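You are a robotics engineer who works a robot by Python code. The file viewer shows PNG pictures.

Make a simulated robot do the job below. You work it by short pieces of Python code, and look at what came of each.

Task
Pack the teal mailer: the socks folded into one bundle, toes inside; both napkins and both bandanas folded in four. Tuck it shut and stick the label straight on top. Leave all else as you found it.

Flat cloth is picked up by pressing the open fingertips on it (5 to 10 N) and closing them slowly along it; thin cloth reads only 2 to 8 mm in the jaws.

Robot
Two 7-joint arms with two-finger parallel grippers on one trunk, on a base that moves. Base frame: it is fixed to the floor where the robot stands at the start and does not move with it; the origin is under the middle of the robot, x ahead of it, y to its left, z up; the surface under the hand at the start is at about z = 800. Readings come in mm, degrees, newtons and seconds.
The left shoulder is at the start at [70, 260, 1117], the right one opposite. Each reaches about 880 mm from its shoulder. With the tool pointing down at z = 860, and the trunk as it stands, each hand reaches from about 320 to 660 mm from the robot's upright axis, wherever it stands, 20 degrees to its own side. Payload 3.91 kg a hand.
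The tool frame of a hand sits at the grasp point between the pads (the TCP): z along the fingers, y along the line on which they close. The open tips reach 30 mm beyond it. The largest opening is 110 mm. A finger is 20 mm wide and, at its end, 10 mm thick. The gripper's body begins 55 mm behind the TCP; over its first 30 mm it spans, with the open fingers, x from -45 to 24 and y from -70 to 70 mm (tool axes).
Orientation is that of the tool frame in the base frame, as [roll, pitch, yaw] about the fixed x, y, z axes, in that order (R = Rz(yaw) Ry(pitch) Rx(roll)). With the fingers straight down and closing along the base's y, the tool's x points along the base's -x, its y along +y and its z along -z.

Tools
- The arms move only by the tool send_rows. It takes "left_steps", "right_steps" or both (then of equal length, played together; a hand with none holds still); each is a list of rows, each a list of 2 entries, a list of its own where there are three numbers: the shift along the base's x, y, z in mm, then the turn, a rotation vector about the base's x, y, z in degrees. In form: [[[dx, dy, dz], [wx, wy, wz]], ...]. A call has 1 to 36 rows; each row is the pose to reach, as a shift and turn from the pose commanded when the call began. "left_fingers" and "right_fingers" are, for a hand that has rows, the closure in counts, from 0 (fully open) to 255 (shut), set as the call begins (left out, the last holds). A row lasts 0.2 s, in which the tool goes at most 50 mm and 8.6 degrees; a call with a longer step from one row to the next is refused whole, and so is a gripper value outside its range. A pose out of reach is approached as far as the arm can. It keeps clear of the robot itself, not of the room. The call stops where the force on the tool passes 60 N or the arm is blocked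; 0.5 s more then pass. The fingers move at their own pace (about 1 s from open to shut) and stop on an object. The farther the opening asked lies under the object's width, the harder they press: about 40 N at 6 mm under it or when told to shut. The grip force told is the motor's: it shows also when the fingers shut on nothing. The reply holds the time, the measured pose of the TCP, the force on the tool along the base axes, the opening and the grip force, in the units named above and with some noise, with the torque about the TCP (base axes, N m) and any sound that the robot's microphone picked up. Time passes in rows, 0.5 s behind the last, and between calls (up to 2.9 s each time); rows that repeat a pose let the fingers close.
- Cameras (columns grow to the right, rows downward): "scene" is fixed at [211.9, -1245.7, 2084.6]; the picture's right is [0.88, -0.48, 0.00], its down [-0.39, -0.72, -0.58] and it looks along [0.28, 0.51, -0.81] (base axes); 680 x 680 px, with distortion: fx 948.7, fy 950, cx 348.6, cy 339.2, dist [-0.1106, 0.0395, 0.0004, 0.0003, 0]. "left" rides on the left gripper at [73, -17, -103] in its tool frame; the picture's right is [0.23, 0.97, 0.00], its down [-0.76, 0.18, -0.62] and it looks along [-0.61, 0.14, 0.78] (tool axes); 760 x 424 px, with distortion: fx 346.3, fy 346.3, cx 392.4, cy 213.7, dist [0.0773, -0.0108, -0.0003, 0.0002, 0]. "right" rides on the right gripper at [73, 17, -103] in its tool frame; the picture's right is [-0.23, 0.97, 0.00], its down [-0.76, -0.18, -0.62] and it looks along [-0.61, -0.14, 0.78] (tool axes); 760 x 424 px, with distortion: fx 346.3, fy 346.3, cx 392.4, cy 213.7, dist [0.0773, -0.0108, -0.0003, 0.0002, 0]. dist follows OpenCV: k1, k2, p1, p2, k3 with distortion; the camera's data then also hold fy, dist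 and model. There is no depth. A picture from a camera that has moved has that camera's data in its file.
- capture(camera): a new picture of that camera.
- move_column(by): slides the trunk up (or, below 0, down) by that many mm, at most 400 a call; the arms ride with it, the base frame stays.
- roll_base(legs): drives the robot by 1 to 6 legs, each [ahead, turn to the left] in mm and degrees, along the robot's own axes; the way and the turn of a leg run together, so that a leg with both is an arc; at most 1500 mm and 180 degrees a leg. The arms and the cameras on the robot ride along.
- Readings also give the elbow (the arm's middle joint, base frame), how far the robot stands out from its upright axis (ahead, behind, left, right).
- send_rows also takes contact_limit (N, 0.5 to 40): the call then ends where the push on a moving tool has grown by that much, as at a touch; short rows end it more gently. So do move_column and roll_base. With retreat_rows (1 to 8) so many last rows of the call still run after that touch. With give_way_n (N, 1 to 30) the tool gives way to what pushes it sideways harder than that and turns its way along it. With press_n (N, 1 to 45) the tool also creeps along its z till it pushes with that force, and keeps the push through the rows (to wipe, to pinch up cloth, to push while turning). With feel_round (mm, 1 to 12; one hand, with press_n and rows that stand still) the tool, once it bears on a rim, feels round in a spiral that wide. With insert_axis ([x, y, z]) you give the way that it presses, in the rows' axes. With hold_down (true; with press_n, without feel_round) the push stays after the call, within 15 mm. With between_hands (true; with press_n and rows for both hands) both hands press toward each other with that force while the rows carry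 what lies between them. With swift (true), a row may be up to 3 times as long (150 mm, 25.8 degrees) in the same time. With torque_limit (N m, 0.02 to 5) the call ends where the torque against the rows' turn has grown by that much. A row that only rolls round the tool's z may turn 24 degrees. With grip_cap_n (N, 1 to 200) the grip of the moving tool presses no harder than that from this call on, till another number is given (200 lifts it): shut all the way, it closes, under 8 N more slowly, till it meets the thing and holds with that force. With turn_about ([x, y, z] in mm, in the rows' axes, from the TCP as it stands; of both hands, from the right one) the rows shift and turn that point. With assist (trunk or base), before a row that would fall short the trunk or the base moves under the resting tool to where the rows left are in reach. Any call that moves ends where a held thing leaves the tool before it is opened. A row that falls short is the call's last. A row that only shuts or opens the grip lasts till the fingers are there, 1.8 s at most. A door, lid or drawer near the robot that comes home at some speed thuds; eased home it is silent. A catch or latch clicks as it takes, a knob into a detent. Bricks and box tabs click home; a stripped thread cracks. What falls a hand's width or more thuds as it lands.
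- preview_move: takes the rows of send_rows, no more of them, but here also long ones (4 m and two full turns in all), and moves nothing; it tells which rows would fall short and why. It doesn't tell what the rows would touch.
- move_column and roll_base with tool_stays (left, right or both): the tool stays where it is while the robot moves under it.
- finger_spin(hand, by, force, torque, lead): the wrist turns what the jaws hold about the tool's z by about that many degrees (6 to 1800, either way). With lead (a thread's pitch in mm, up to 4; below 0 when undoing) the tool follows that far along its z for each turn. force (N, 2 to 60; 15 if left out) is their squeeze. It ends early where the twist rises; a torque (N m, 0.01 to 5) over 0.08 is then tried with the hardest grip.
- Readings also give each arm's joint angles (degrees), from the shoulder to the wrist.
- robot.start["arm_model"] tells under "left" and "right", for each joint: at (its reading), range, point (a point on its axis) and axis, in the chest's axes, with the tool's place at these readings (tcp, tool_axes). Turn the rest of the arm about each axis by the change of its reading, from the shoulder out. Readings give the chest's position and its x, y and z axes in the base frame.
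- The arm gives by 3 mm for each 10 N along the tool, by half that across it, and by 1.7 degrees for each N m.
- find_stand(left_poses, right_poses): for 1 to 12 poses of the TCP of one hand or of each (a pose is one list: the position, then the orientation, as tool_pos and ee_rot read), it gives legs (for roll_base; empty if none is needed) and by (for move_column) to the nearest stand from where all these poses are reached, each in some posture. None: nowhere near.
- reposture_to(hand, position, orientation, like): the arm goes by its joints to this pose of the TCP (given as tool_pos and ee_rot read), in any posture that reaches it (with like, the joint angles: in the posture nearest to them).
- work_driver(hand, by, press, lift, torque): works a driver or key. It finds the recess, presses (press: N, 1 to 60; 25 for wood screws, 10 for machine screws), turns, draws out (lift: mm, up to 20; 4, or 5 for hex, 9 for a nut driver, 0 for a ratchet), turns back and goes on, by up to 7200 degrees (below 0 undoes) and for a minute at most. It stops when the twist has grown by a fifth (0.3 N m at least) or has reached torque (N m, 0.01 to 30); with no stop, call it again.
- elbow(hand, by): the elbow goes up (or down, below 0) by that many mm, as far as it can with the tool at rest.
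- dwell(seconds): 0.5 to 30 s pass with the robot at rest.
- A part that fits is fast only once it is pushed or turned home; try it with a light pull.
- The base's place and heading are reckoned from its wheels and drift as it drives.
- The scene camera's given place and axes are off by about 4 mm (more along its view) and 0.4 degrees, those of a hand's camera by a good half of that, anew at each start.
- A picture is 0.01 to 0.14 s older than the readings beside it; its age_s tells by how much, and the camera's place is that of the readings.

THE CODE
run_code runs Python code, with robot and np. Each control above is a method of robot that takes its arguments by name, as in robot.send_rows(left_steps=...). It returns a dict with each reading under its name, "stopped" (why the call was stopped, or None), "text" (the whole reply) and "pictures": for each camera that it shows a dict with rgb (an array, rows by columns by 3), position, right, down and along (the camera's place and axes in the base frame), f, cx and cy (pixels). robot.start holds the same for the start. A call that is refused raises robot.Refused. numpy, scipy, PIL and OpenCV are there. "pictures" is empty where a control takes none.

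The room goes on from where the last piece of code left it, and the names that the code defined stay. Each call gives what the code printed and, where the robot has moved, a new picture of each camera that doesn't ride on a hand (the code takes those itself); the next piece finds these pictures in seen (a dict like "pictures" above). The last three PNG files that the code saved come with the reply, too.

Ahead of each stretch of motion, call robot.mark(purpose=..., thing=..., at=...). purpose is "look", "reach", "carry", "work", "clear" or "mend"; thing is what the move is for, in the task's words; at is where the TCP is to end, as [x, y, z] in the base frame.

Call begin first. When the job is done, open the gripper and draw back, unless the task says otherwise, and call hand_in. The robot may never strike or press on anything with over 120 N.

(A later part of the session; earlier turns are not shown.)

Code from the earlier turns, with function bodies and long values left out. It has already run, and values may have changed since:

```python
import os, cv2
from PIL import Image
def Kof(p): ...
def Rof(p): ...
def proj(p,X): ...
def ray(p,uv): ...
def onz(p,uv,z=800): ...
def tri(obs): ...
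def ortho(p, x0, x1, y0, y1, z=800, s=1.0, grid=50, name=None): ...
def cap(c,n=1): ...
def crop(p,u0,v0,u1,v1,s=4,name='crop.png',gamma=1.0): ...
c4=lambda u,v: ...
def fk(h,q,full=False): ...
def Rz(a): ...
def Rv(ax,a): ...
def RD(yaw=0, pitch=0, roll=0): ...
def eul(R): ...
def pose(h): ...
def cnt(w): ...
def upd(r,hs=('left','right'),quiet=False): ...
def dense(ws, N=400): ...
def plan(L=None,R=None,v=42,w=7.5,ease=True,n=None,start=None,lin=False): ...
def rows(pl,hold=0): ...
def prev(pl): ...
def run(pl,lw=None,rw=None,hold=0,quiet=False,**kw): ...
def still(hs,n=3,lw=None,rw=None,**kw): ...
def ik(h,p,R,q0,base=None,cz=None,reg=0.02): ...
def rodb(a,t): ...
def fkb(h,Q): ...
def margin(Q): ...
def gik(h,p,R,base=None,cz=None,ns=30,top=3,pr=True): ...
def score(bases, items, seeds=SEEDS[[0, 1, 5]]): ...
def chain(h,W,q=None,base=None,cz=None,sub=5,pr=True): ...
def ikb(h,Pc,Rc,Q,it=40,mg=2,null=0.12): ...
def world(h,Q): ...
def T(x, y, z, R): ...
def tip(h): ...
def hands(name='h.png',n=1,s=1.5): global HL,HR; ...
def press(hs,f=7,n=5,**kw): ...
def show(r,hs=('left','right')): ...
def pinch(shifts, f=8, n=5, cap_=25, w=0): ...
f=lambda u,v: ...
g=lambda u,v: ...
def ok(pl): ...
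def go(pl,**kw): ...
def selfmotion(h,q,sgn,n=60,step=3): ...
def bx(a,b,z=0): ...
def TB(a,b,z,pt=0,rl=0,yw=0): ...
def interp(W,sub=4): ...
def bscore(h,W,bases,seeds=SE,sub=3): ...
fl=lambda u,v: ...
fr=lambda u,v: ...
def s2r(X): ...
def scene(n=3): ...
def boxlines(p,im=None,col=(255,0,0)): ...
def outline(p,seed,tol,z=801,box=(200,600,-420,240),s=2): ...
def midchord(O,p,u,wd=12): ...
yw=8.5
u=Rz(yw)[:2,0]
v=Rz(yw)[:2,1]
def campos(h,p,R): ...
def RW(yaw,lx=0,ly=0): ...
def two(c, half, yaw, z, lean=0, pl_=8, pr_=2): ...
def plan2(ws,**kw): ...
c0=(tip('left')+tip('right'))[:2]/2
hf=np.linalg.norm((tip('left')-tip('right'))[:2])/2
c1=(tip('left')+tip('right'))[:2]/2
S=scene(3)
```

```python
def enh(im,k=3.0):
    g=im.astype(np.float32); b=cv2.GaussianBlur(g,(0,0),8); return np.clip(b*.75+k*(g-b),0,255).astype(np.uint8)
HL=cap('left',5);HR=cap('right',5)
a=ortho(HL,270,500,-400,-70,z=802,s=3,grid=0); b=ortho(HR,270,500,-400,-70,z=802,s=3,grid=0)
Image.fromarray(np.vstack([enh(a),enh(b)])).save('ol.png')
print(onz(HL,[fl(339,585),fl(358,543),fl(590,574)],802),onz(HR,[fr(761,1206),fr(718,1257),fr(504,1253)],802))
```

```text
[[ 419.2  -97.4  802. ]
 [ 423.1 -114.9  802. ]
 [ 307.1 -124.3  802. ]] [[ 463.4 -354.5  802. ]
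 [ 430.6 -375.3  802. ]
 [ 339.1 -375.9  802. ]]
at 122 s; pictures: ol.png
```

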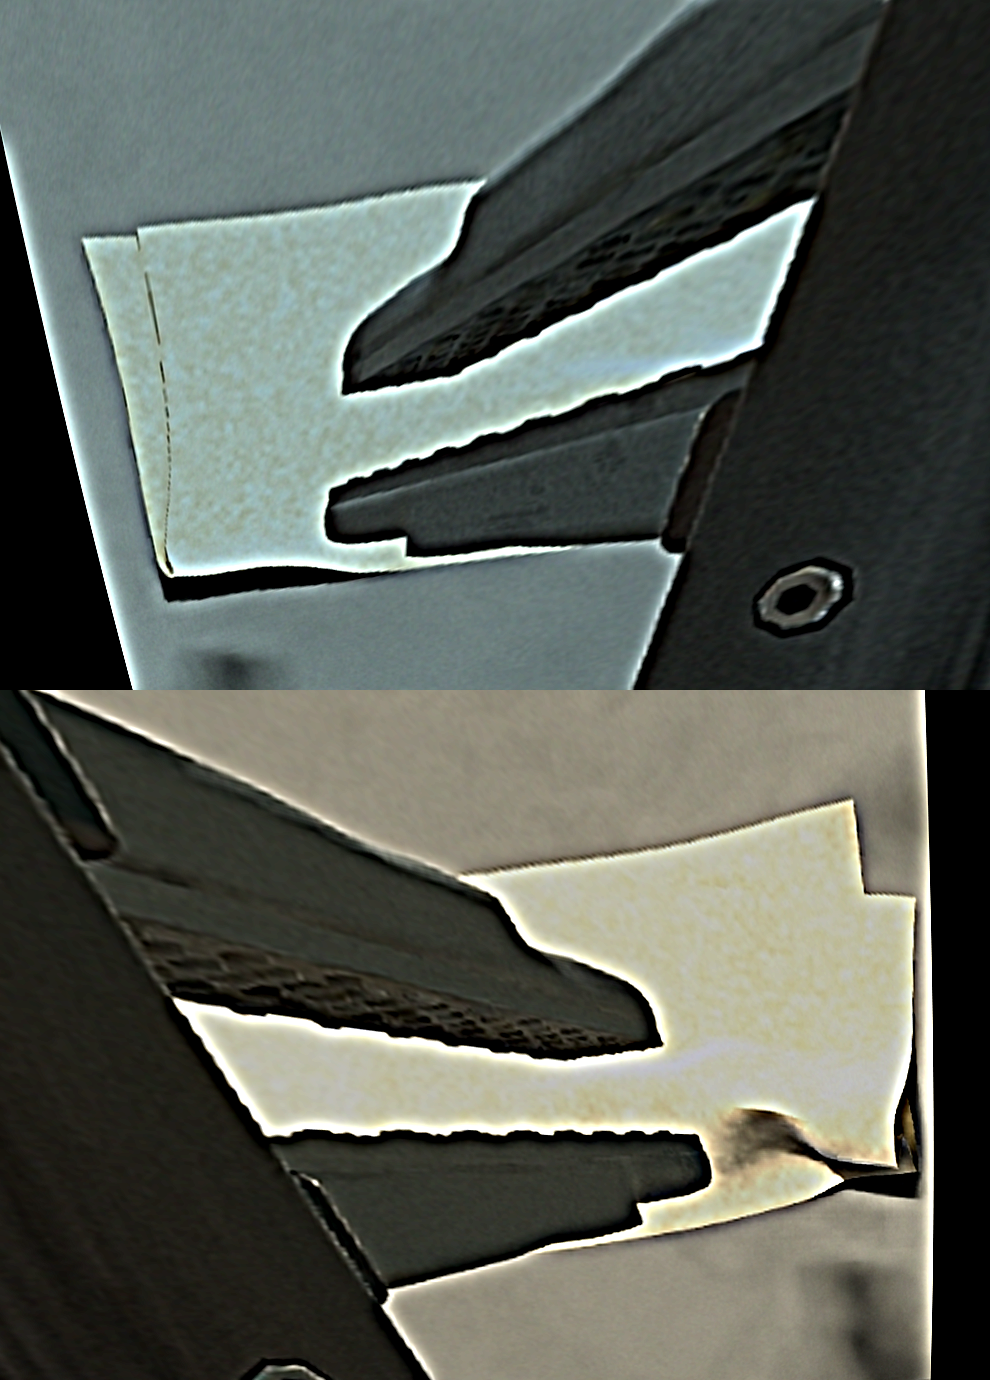

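```python
R8=RD(yw,5)
robot.mark(purpose='mend',thing='cream napkin, short corner',at=T(452,-366,802,R8)[0].tolist())
pl=plan(L=[T(300,-60,885,RW(-82,18,-8)),T(330,40,885,RW(-84,10,-8)),T(345,110,880,RW(-86,4,-8))],
        R=[T(350,-335,875,RW(70,20,0)),T(405,-365,845,RW(22,10,0)),T(421,-374,806,R8)],v=40,w=8)
go(pl,lw=40,rw=0)
r=press(('right',),3,6)
hands('h0.png')
```

```text
left [343.2 113.6 911. ] [176.3   8.3  93.9] F [0.2 0.1 0.6] w 39.9 g 0.1 q [ -13   -9    2  117   -2 -100  -87]
  right [ 418.7 -374.3  836.7] [-180.     5.  -171.3] F [-0.2 -0.1  0.5] w 0.0 g 31.0 q [ -1  -2   6  93   4 -87 -20]
  t 126.7 stopped None | 
  right [ 418.7 -374.2  832. ] [-179.9    5.  -171.3] F [ 0.1 -0.2  1.3] w 0.0 g 31.6 q [ -1  -2   6  92   4 -86 -20]
  t 128.0 stopped None | 
   tips [array([ 421.3, -373.9,  801.2])]
at 128 s; pictures: scene, h0.png
```

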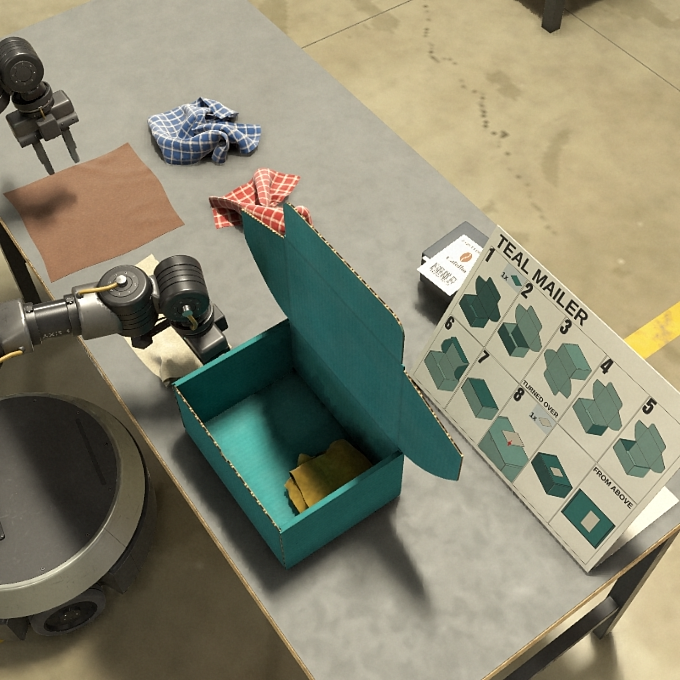

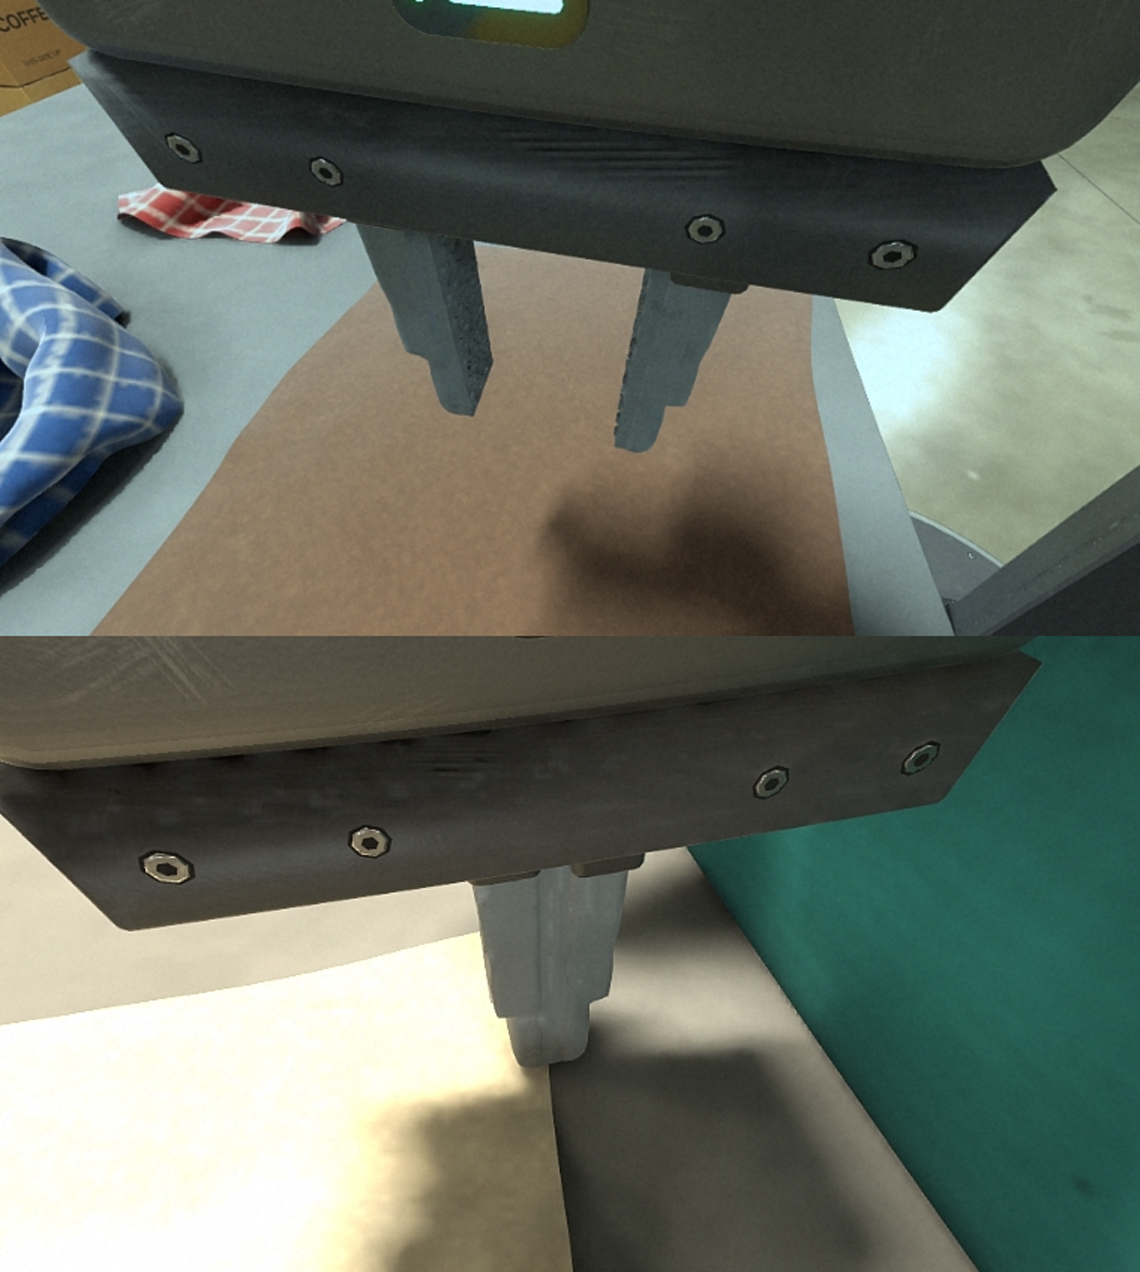

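```python
def wipe(h,d,f=3,n=6):
    d=np.array(list(d)+[0]*(3-len(d)),float)
    r=upd(robot.send_rows(**{h+'_steps':[[np.round(d*(i+1)/n,2).tolist(),[0,0,0]] for i in range(n)]},press_n=f,insert_axis=[0,0,-1]),(h,)); return r
wipe('right',(35,8),3,7)
robot.mark(purpose='reach',thing='cream napkin, middle of the strip',at=T(378,-238,803,R8)[0].tolist())
go(plan(R=[T(455,-364,825,RD(yw,6)),T(385,-290,880,RD(yw,8)),T(330,-245,895,RD(yw,8))],v=35),rw=80)
HR=cap('right',4); S=scene(3)
a=ortho(S,270,520,-420,-60,z=802,s=3,grid=20); b=enh(ortho(HR,270,520,-420,-60,z=802,s=3,grid=20),2)
Image.fromarray(np.vstack([a,b])).save('ol.png')
```

```text
right [ 453.8 -365.7  831.8] [-180.     4.9 -171.2] F [-0.7 -0.1  3.2] w 0.0 g 30.4 q [  4  -1   4  86   5 -86 -19]
  t 129.8 stopped None | 
  right [ 326.1 -246.2  925. ] [ 180.     8.2 -171.8] F [-0.2 -0.3  0. ] w 79.5 g 0.1 q [ -10   10  -27  121    6 -100   14]
  t 131.9 stopped None |
at 132 s; pictures: scene, ol.png
```

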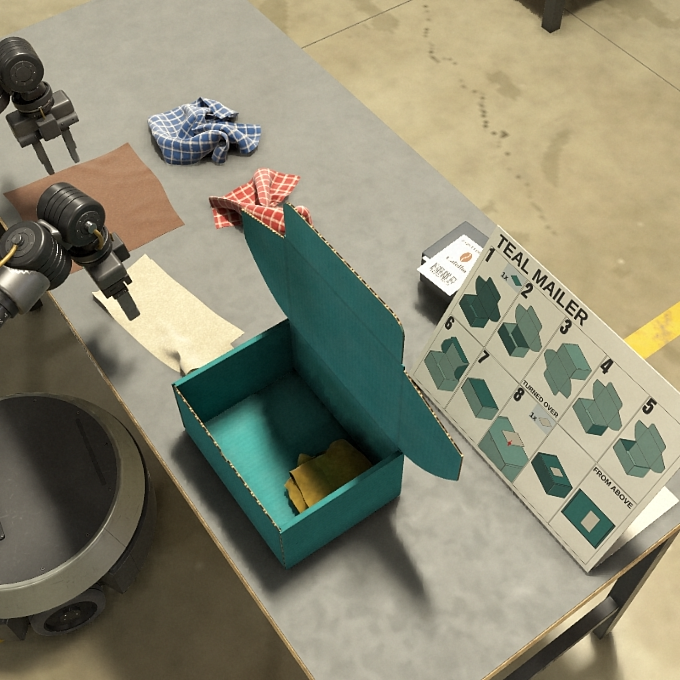

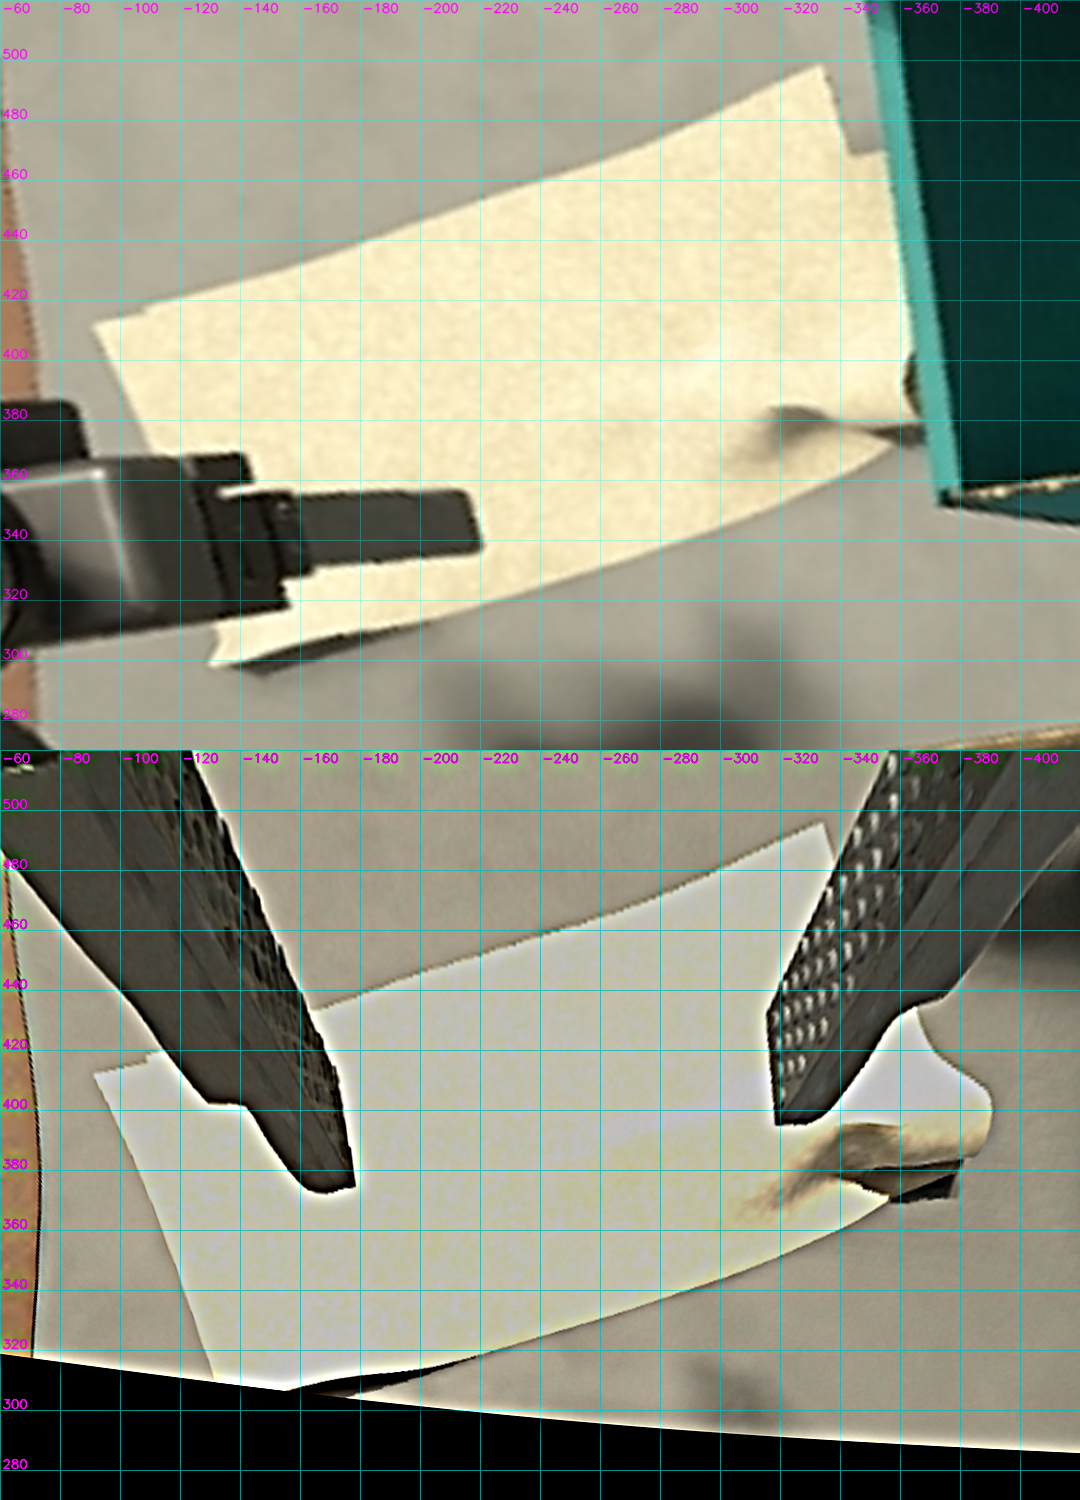

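```python
RA=RD(-71,3)
robot.mark(purpose='mend',thing='cream napkin, short corner',at=T(442,-366,802,RA)[0].tolist())
go(plan(R=[T(395,-310,875,RW(-35,8,-3)),T(440,-360,835,RA)],v=40,w=8),rw=32)
HR=cap('right',4)
Image.fromarray(np.hstack([enh(ortho(HR,360,520,-420,-290,z=802,s=5,grid=20),2),cv2.resize(HR['rgb'][::-1,::-1][:,180:583],(760,800))])).save('ol.png')
```

```text
right [ 439.  -357.9  865.8] [-179.9    3.   109. ] F [-0.2 -0.3  0.3] w 31.7 g 0.0 q [  5   5 -12  92  28 -96  54]
  t 134.7 stopped None |
at 135 s; pictures: scene, ol.png
```

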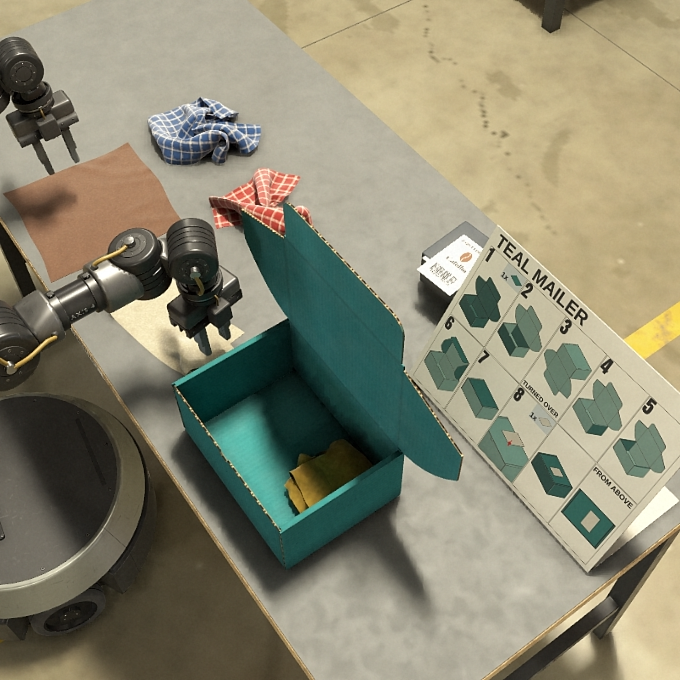

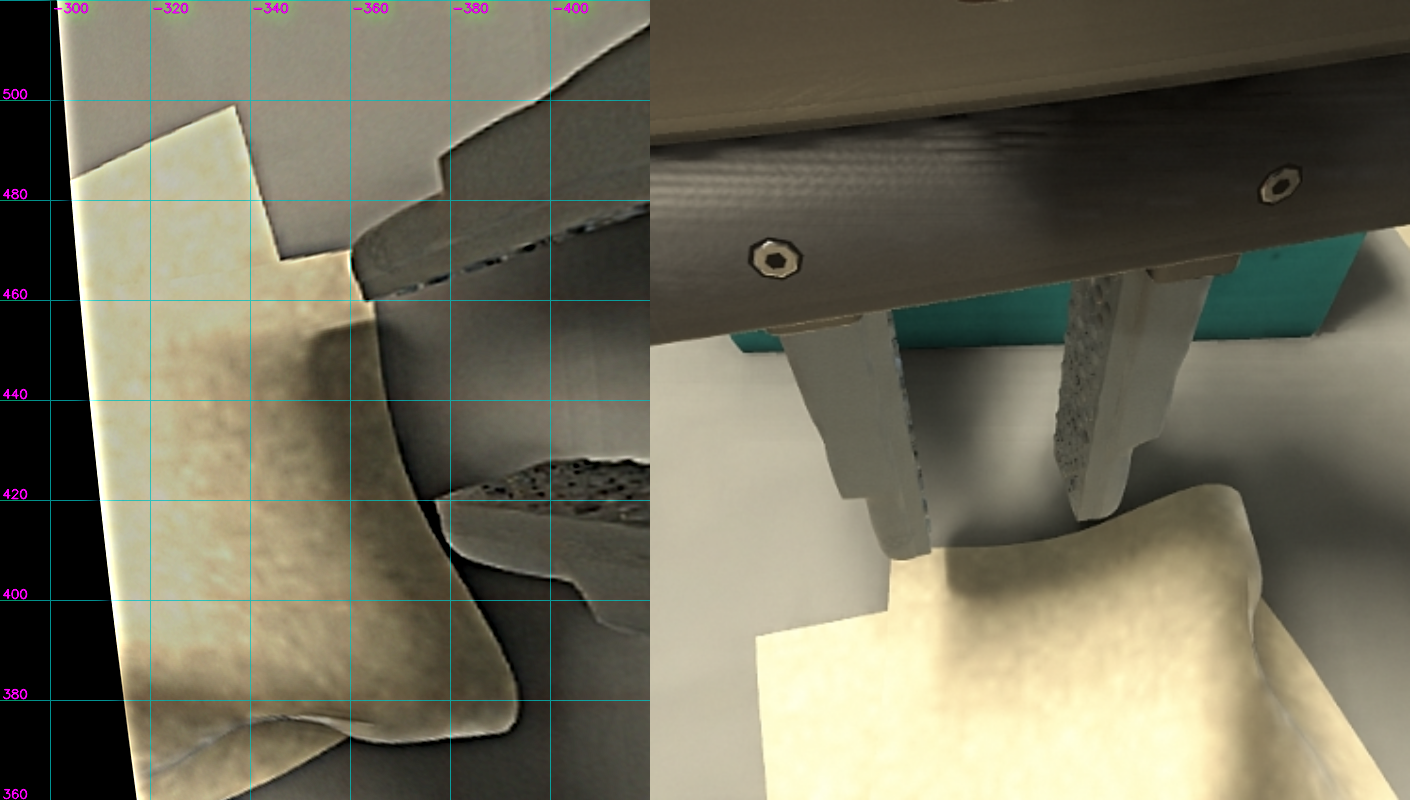

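```python
RA=RD(-73,3)
go(plan(R=[T(446.5,-363.5,805,RA)],v=20))
press(('right',),7,5)
press(('right',),7,2,rw=0,grip_cap_n=25)
hands()
```

```text
right [ 446.3 -362.3  835.3] [-179.8    2.9  107.3] F [-0.1 -0.3 -0.1] w 31.7 g 0.0 q [  6   2  -8  85  28 -90  52]
  t 135.6 stopped None | 
  right [ 446.4 -362.3  831.8] [-179.8    3.   107.4] F [-1.2 -0.5  7.7] w 31.7 g 0.1 q [  6   2  -7  84  27 -89  52]
  t 136.7 stopped None | 
   tips [array([ 446.8, -363.8,  801.3])]
  right [ 446.6 -362.   831.8] [180.    2.8 107.4] F [-0.8 -0.7  5. ] w 2.0 g 24.2 q [  6   2  -7  84  27 -89  52]
  t 138.8 stopped None | 
   tips [array([ 447. , -363.4,  801.3])]
at 139 s; pictures: scene, h.png
```

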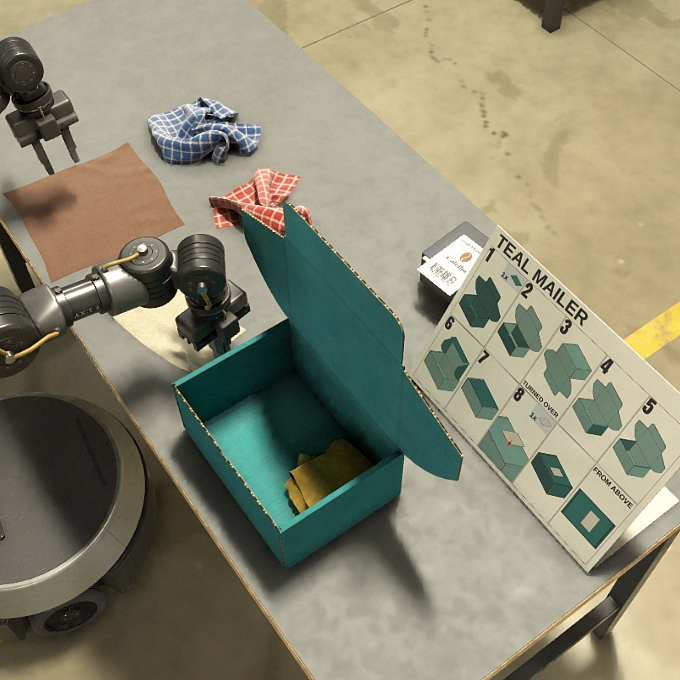

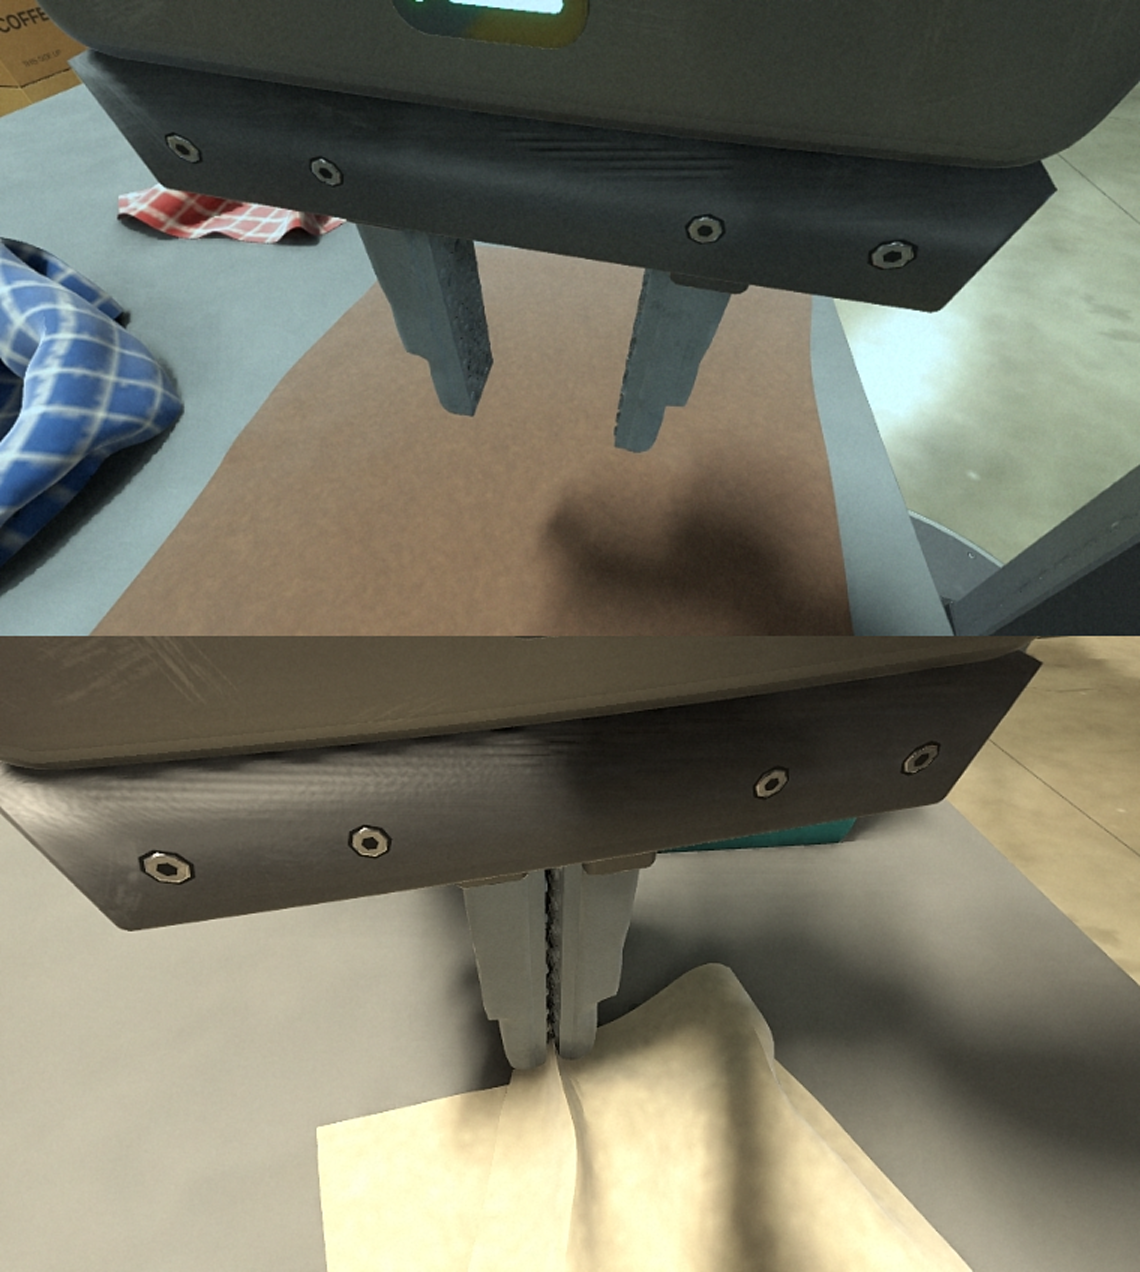

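```python
print(onz(HR,[fr(317,1128)],802))
go(plan(R=[T(445,-348,840,RD(-70,3)),T(447,-335,872,RD(-67,3)),T(462,-340,835,RD(-65,3)),T(467,-342,805,RD(-65,3))],v=16))
hands()
S=scene(3);ortho(S,270,530,-420,-60,z=802,s=3,grid=20,name='ol.png');
```

```text
[[ 503.4 -333.   802. ]]
  right [ 466.  -340.6  832.8] [179.8   3.1 114.7] F [ 0.  -0.3  0.4] w 2.0 g 24.0 q [  9   1  -9  81  25 -88  48]
  t 141.5 stopped None |
at 142 s; pictures: scene, h.png, ol.png
```

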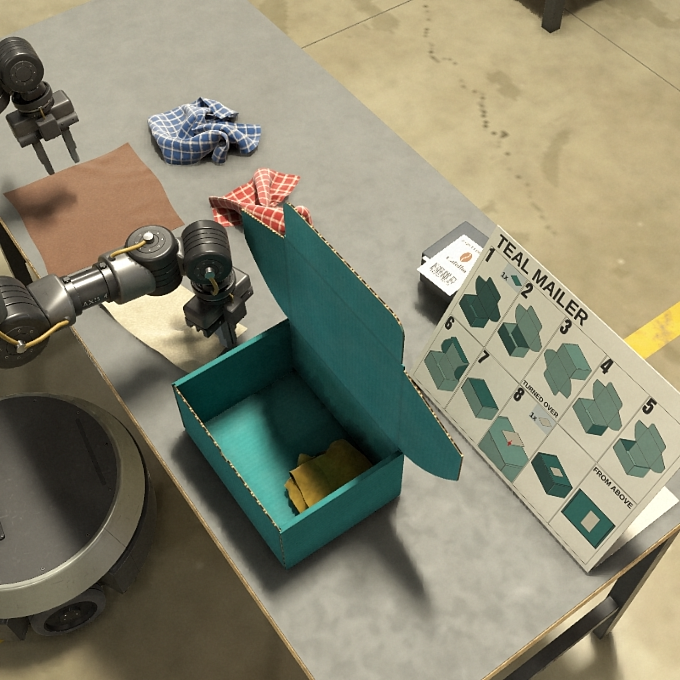

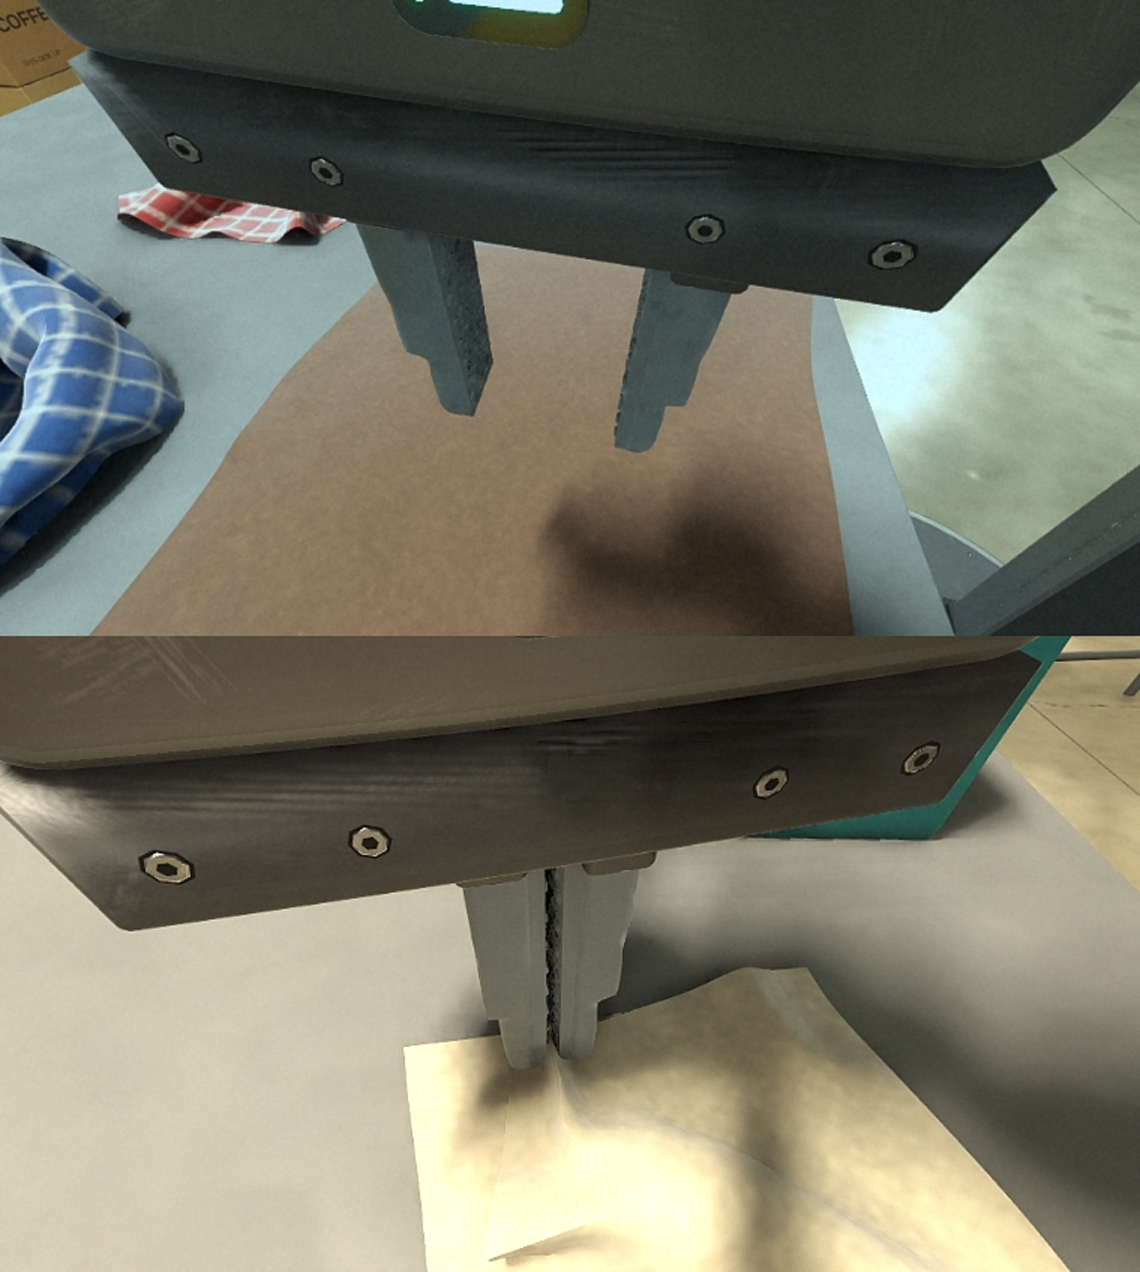

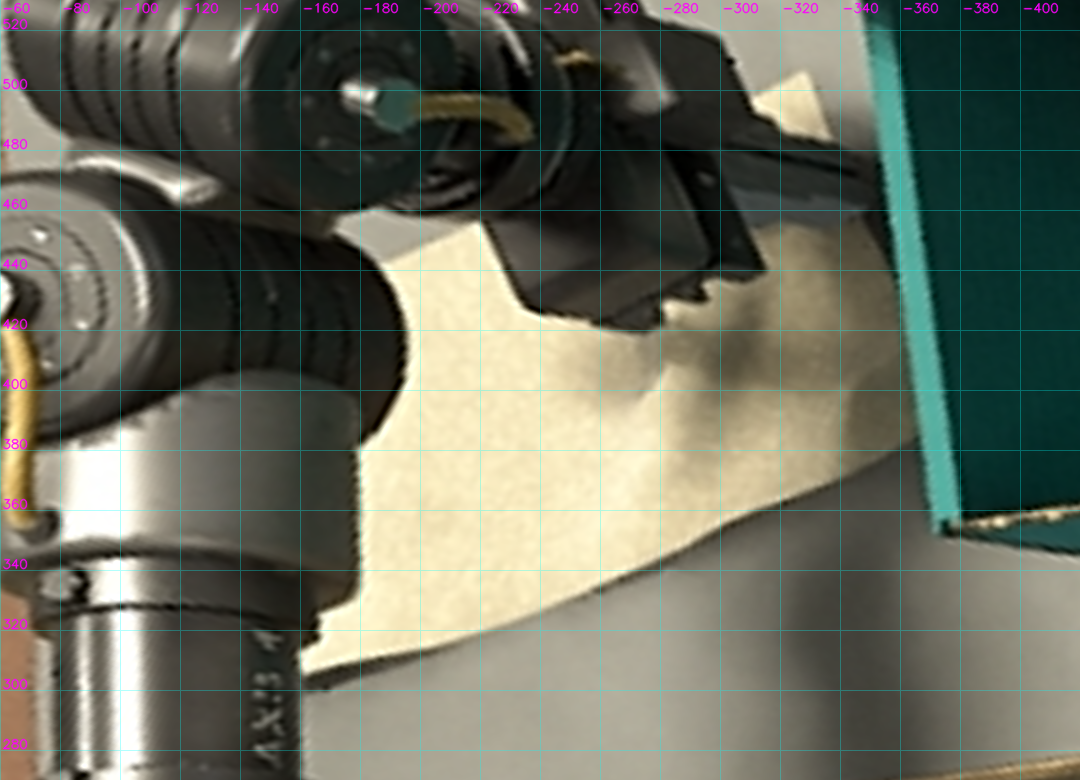

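```python
robot.mark(purpose='reach',thing='cream napkin, middle of the strip',at=T(390,-230,803,RD(20,5))[0].tolist())
go(plan(R=[T(479,-336,804,RD(-65,3))],n=2),rw=34,hold=1,grip_cap_n=200)
go(plan(R=[T(478,-334,830,RD(-63,3)),T(420,-300,880,RD(-15,8)),T(345,-250,890,RD(20,8))],v=40,w=8))
HR=cap('right',4); S=scene(3)
a=ortho(S,270,530,-420,-60,z=802,s=3,grid=20); b=enh(ortho(HR,270,530,-420,-60,z=802,s=3,grid=20),3)
Image.fromarray(np.vstack([a,b])).save('ol.png')
```

```text
right [ 478.5 -334.6  834.6] [179.9   3.1 115.2] F [-0.1 -0.3  0.4] w 34.0 g 0.0 q [ 11   0 -10  79  25 -88  49]
  t 142.3 stopped None | 
  right [ 340.7 -251.7  921.4] [-179.8    7.7 -160.3] F [ 0.1 -0.2  0.8] w 34.0 g 0.1 q [ -11    4  -18  119    0 -100   -2]
  t 145.4 stopped None |
at 145 s; pictures: scene, ol.png
```

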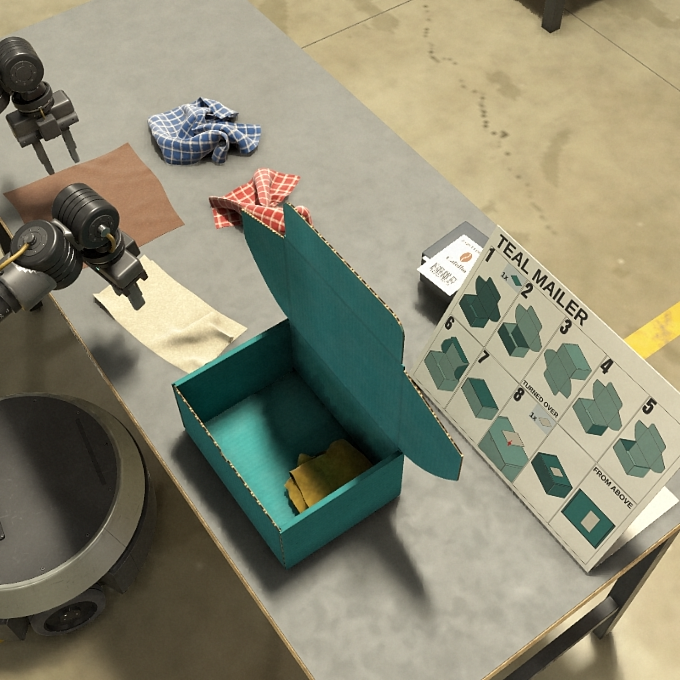

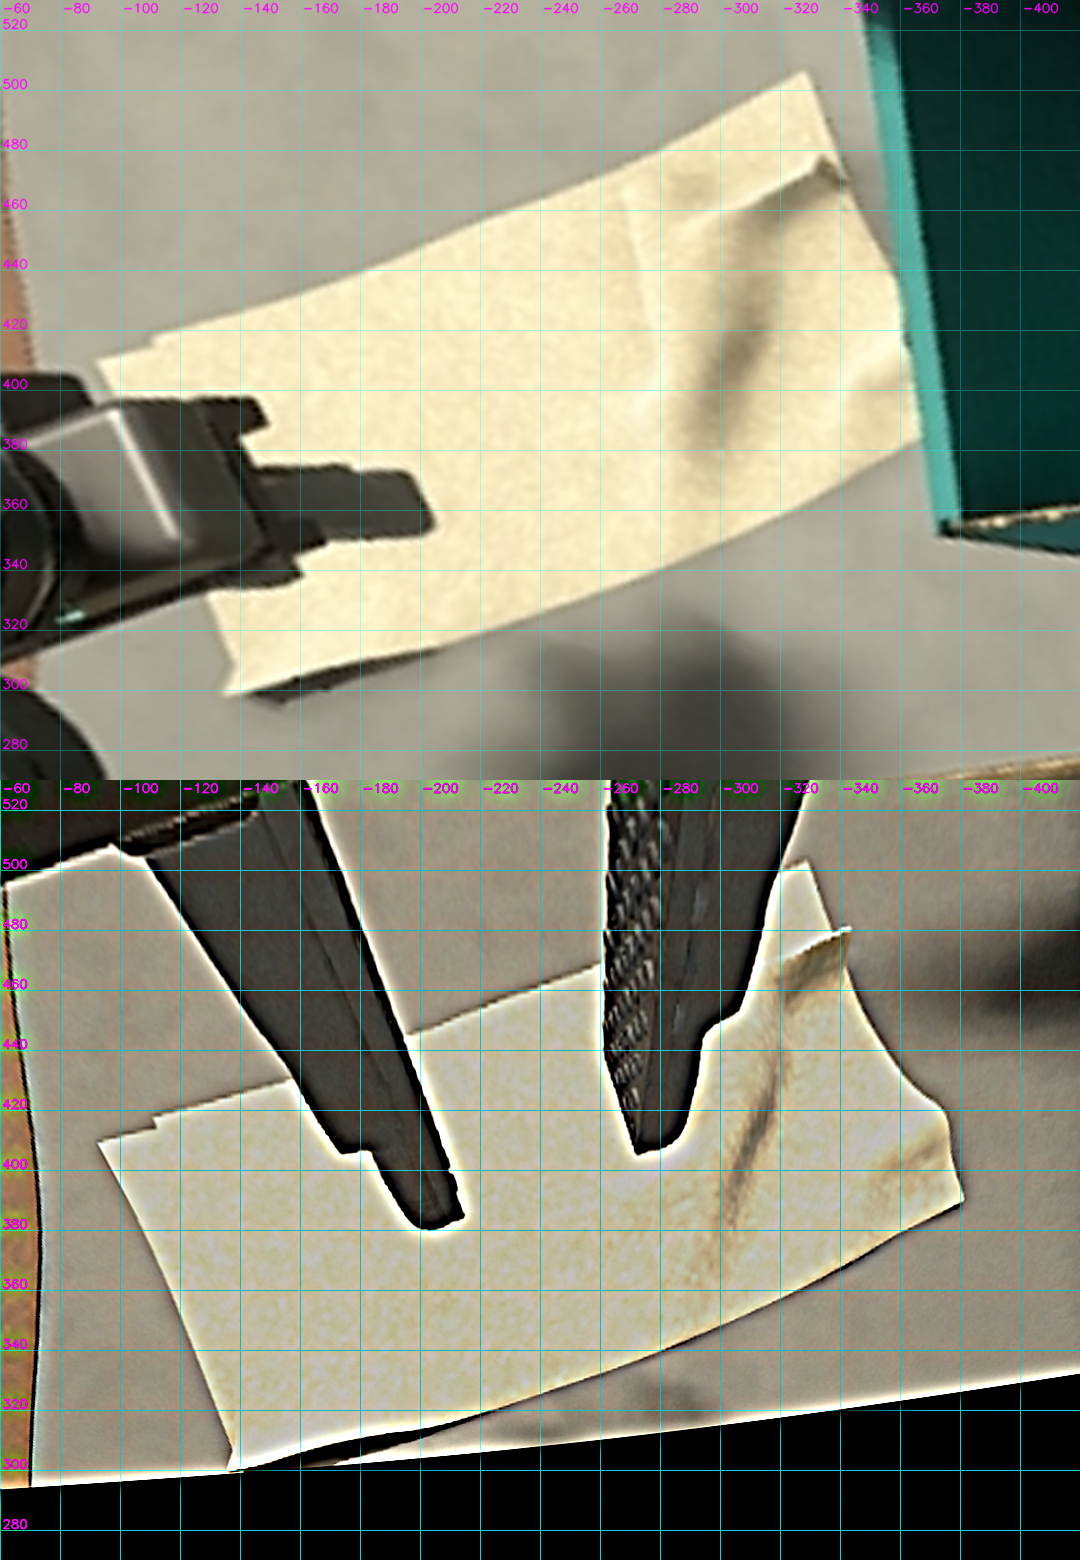

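```python
R2_=RD(21.5,5)
go(plan(R=[T(385,-238,845,RD(21,6)),T(393,-236,807,R2_)],v=30),rw=76)
press(('right',),8,6)
press(('right',),8,3,rw=0,grip_cap_n=25)
hands(); S=scene(3); crop(S,60,200,290,400,s=5,name='c.png');
```

```text
right [ 390.7 -237.2  837.1] [ 179.9    5.2 -158.4] F [0.  0.1 0.5] w 76.2 g 0.0 q [ -3   0 -17  95  -1 -87  -4]
  t 146.9 stopped None | 
  right [ 390.9 -237.   831.9] [-180.     5.2 -158.4] F [-0.9 -1.4  8.2] w 76.2 g 0.2 q [ -3   0 -17  94  -1 -86  -4]
  t 148.3 stopped None | 
   tips [array([ 393.4, -236. ,  801.1])]
  right [ 390.8 -236.2  831.9] [ 179.9    5.5 -158.4] F [-0.7  0.4  7.4] w 2.6 g 24.2 q [ -3   0 -17  94  -1 -86  -4]
  t 152.1 stopped None | 
   tips [array([ 393.5, -235.1,  801.1])]
at 152 s; pictures: scene, h.png, c.png
```

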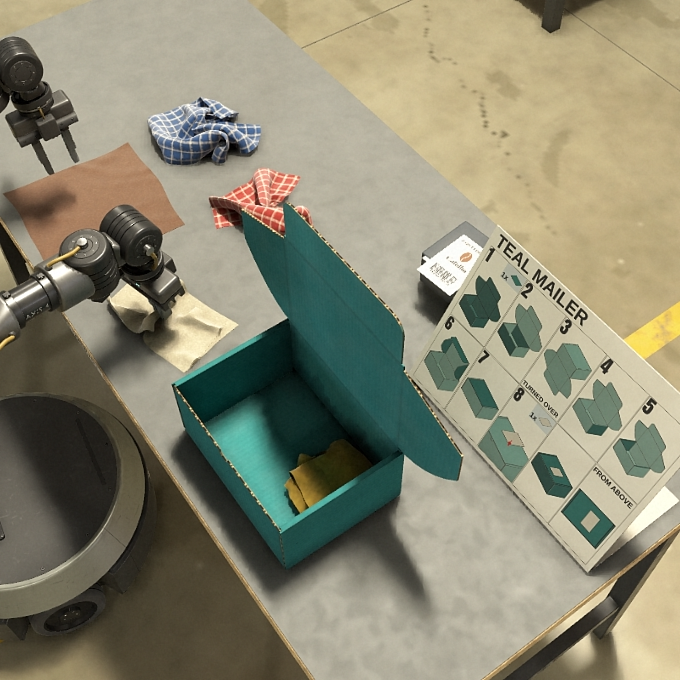

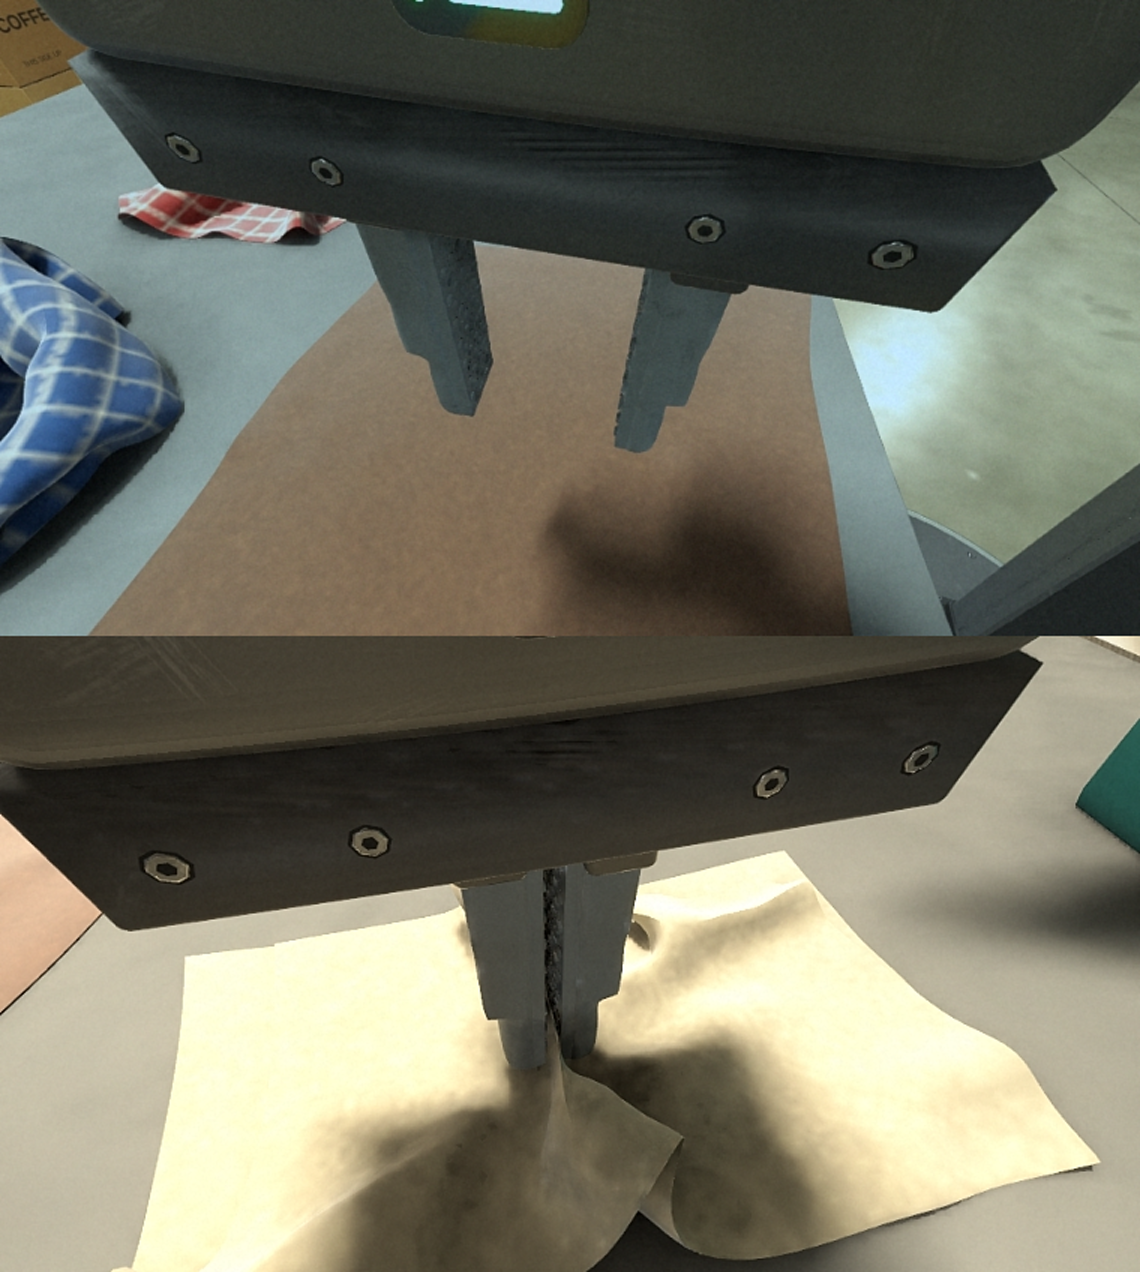

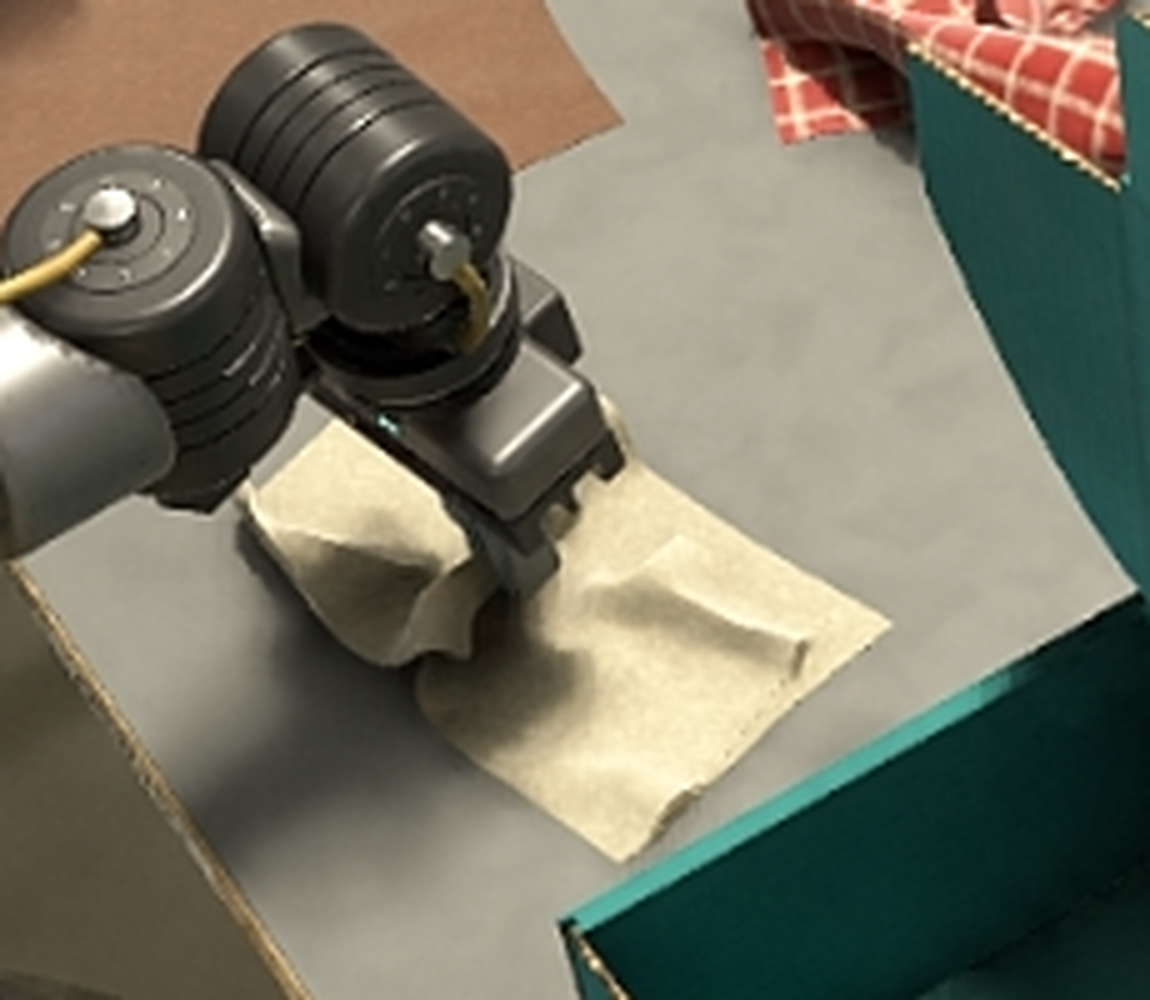

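```python
robot.mark(purpose='carry',thing='cream napkin into the mailer',at=TB(128,145,815,6,12)[0].tolist())
go(plan(R=[T(394,-236,870,RD(20,6)),T(402,-255,925,RD(14,12))],v=22))
hands(); S=scene(3); crop(S,60,160,290,380,s=5,name='c.png');
```

```text
right [ 395.5 -257.7  953. ] [-179.8   11.6 -165.9] F [-0.2 -0.6  0.2] w 2.6 g 24.3 q [  -4    2  -16  118    2 -102    0]
  t 153.9 stopped None |
at 156 s; pictures: scene, h.png, c.png
```

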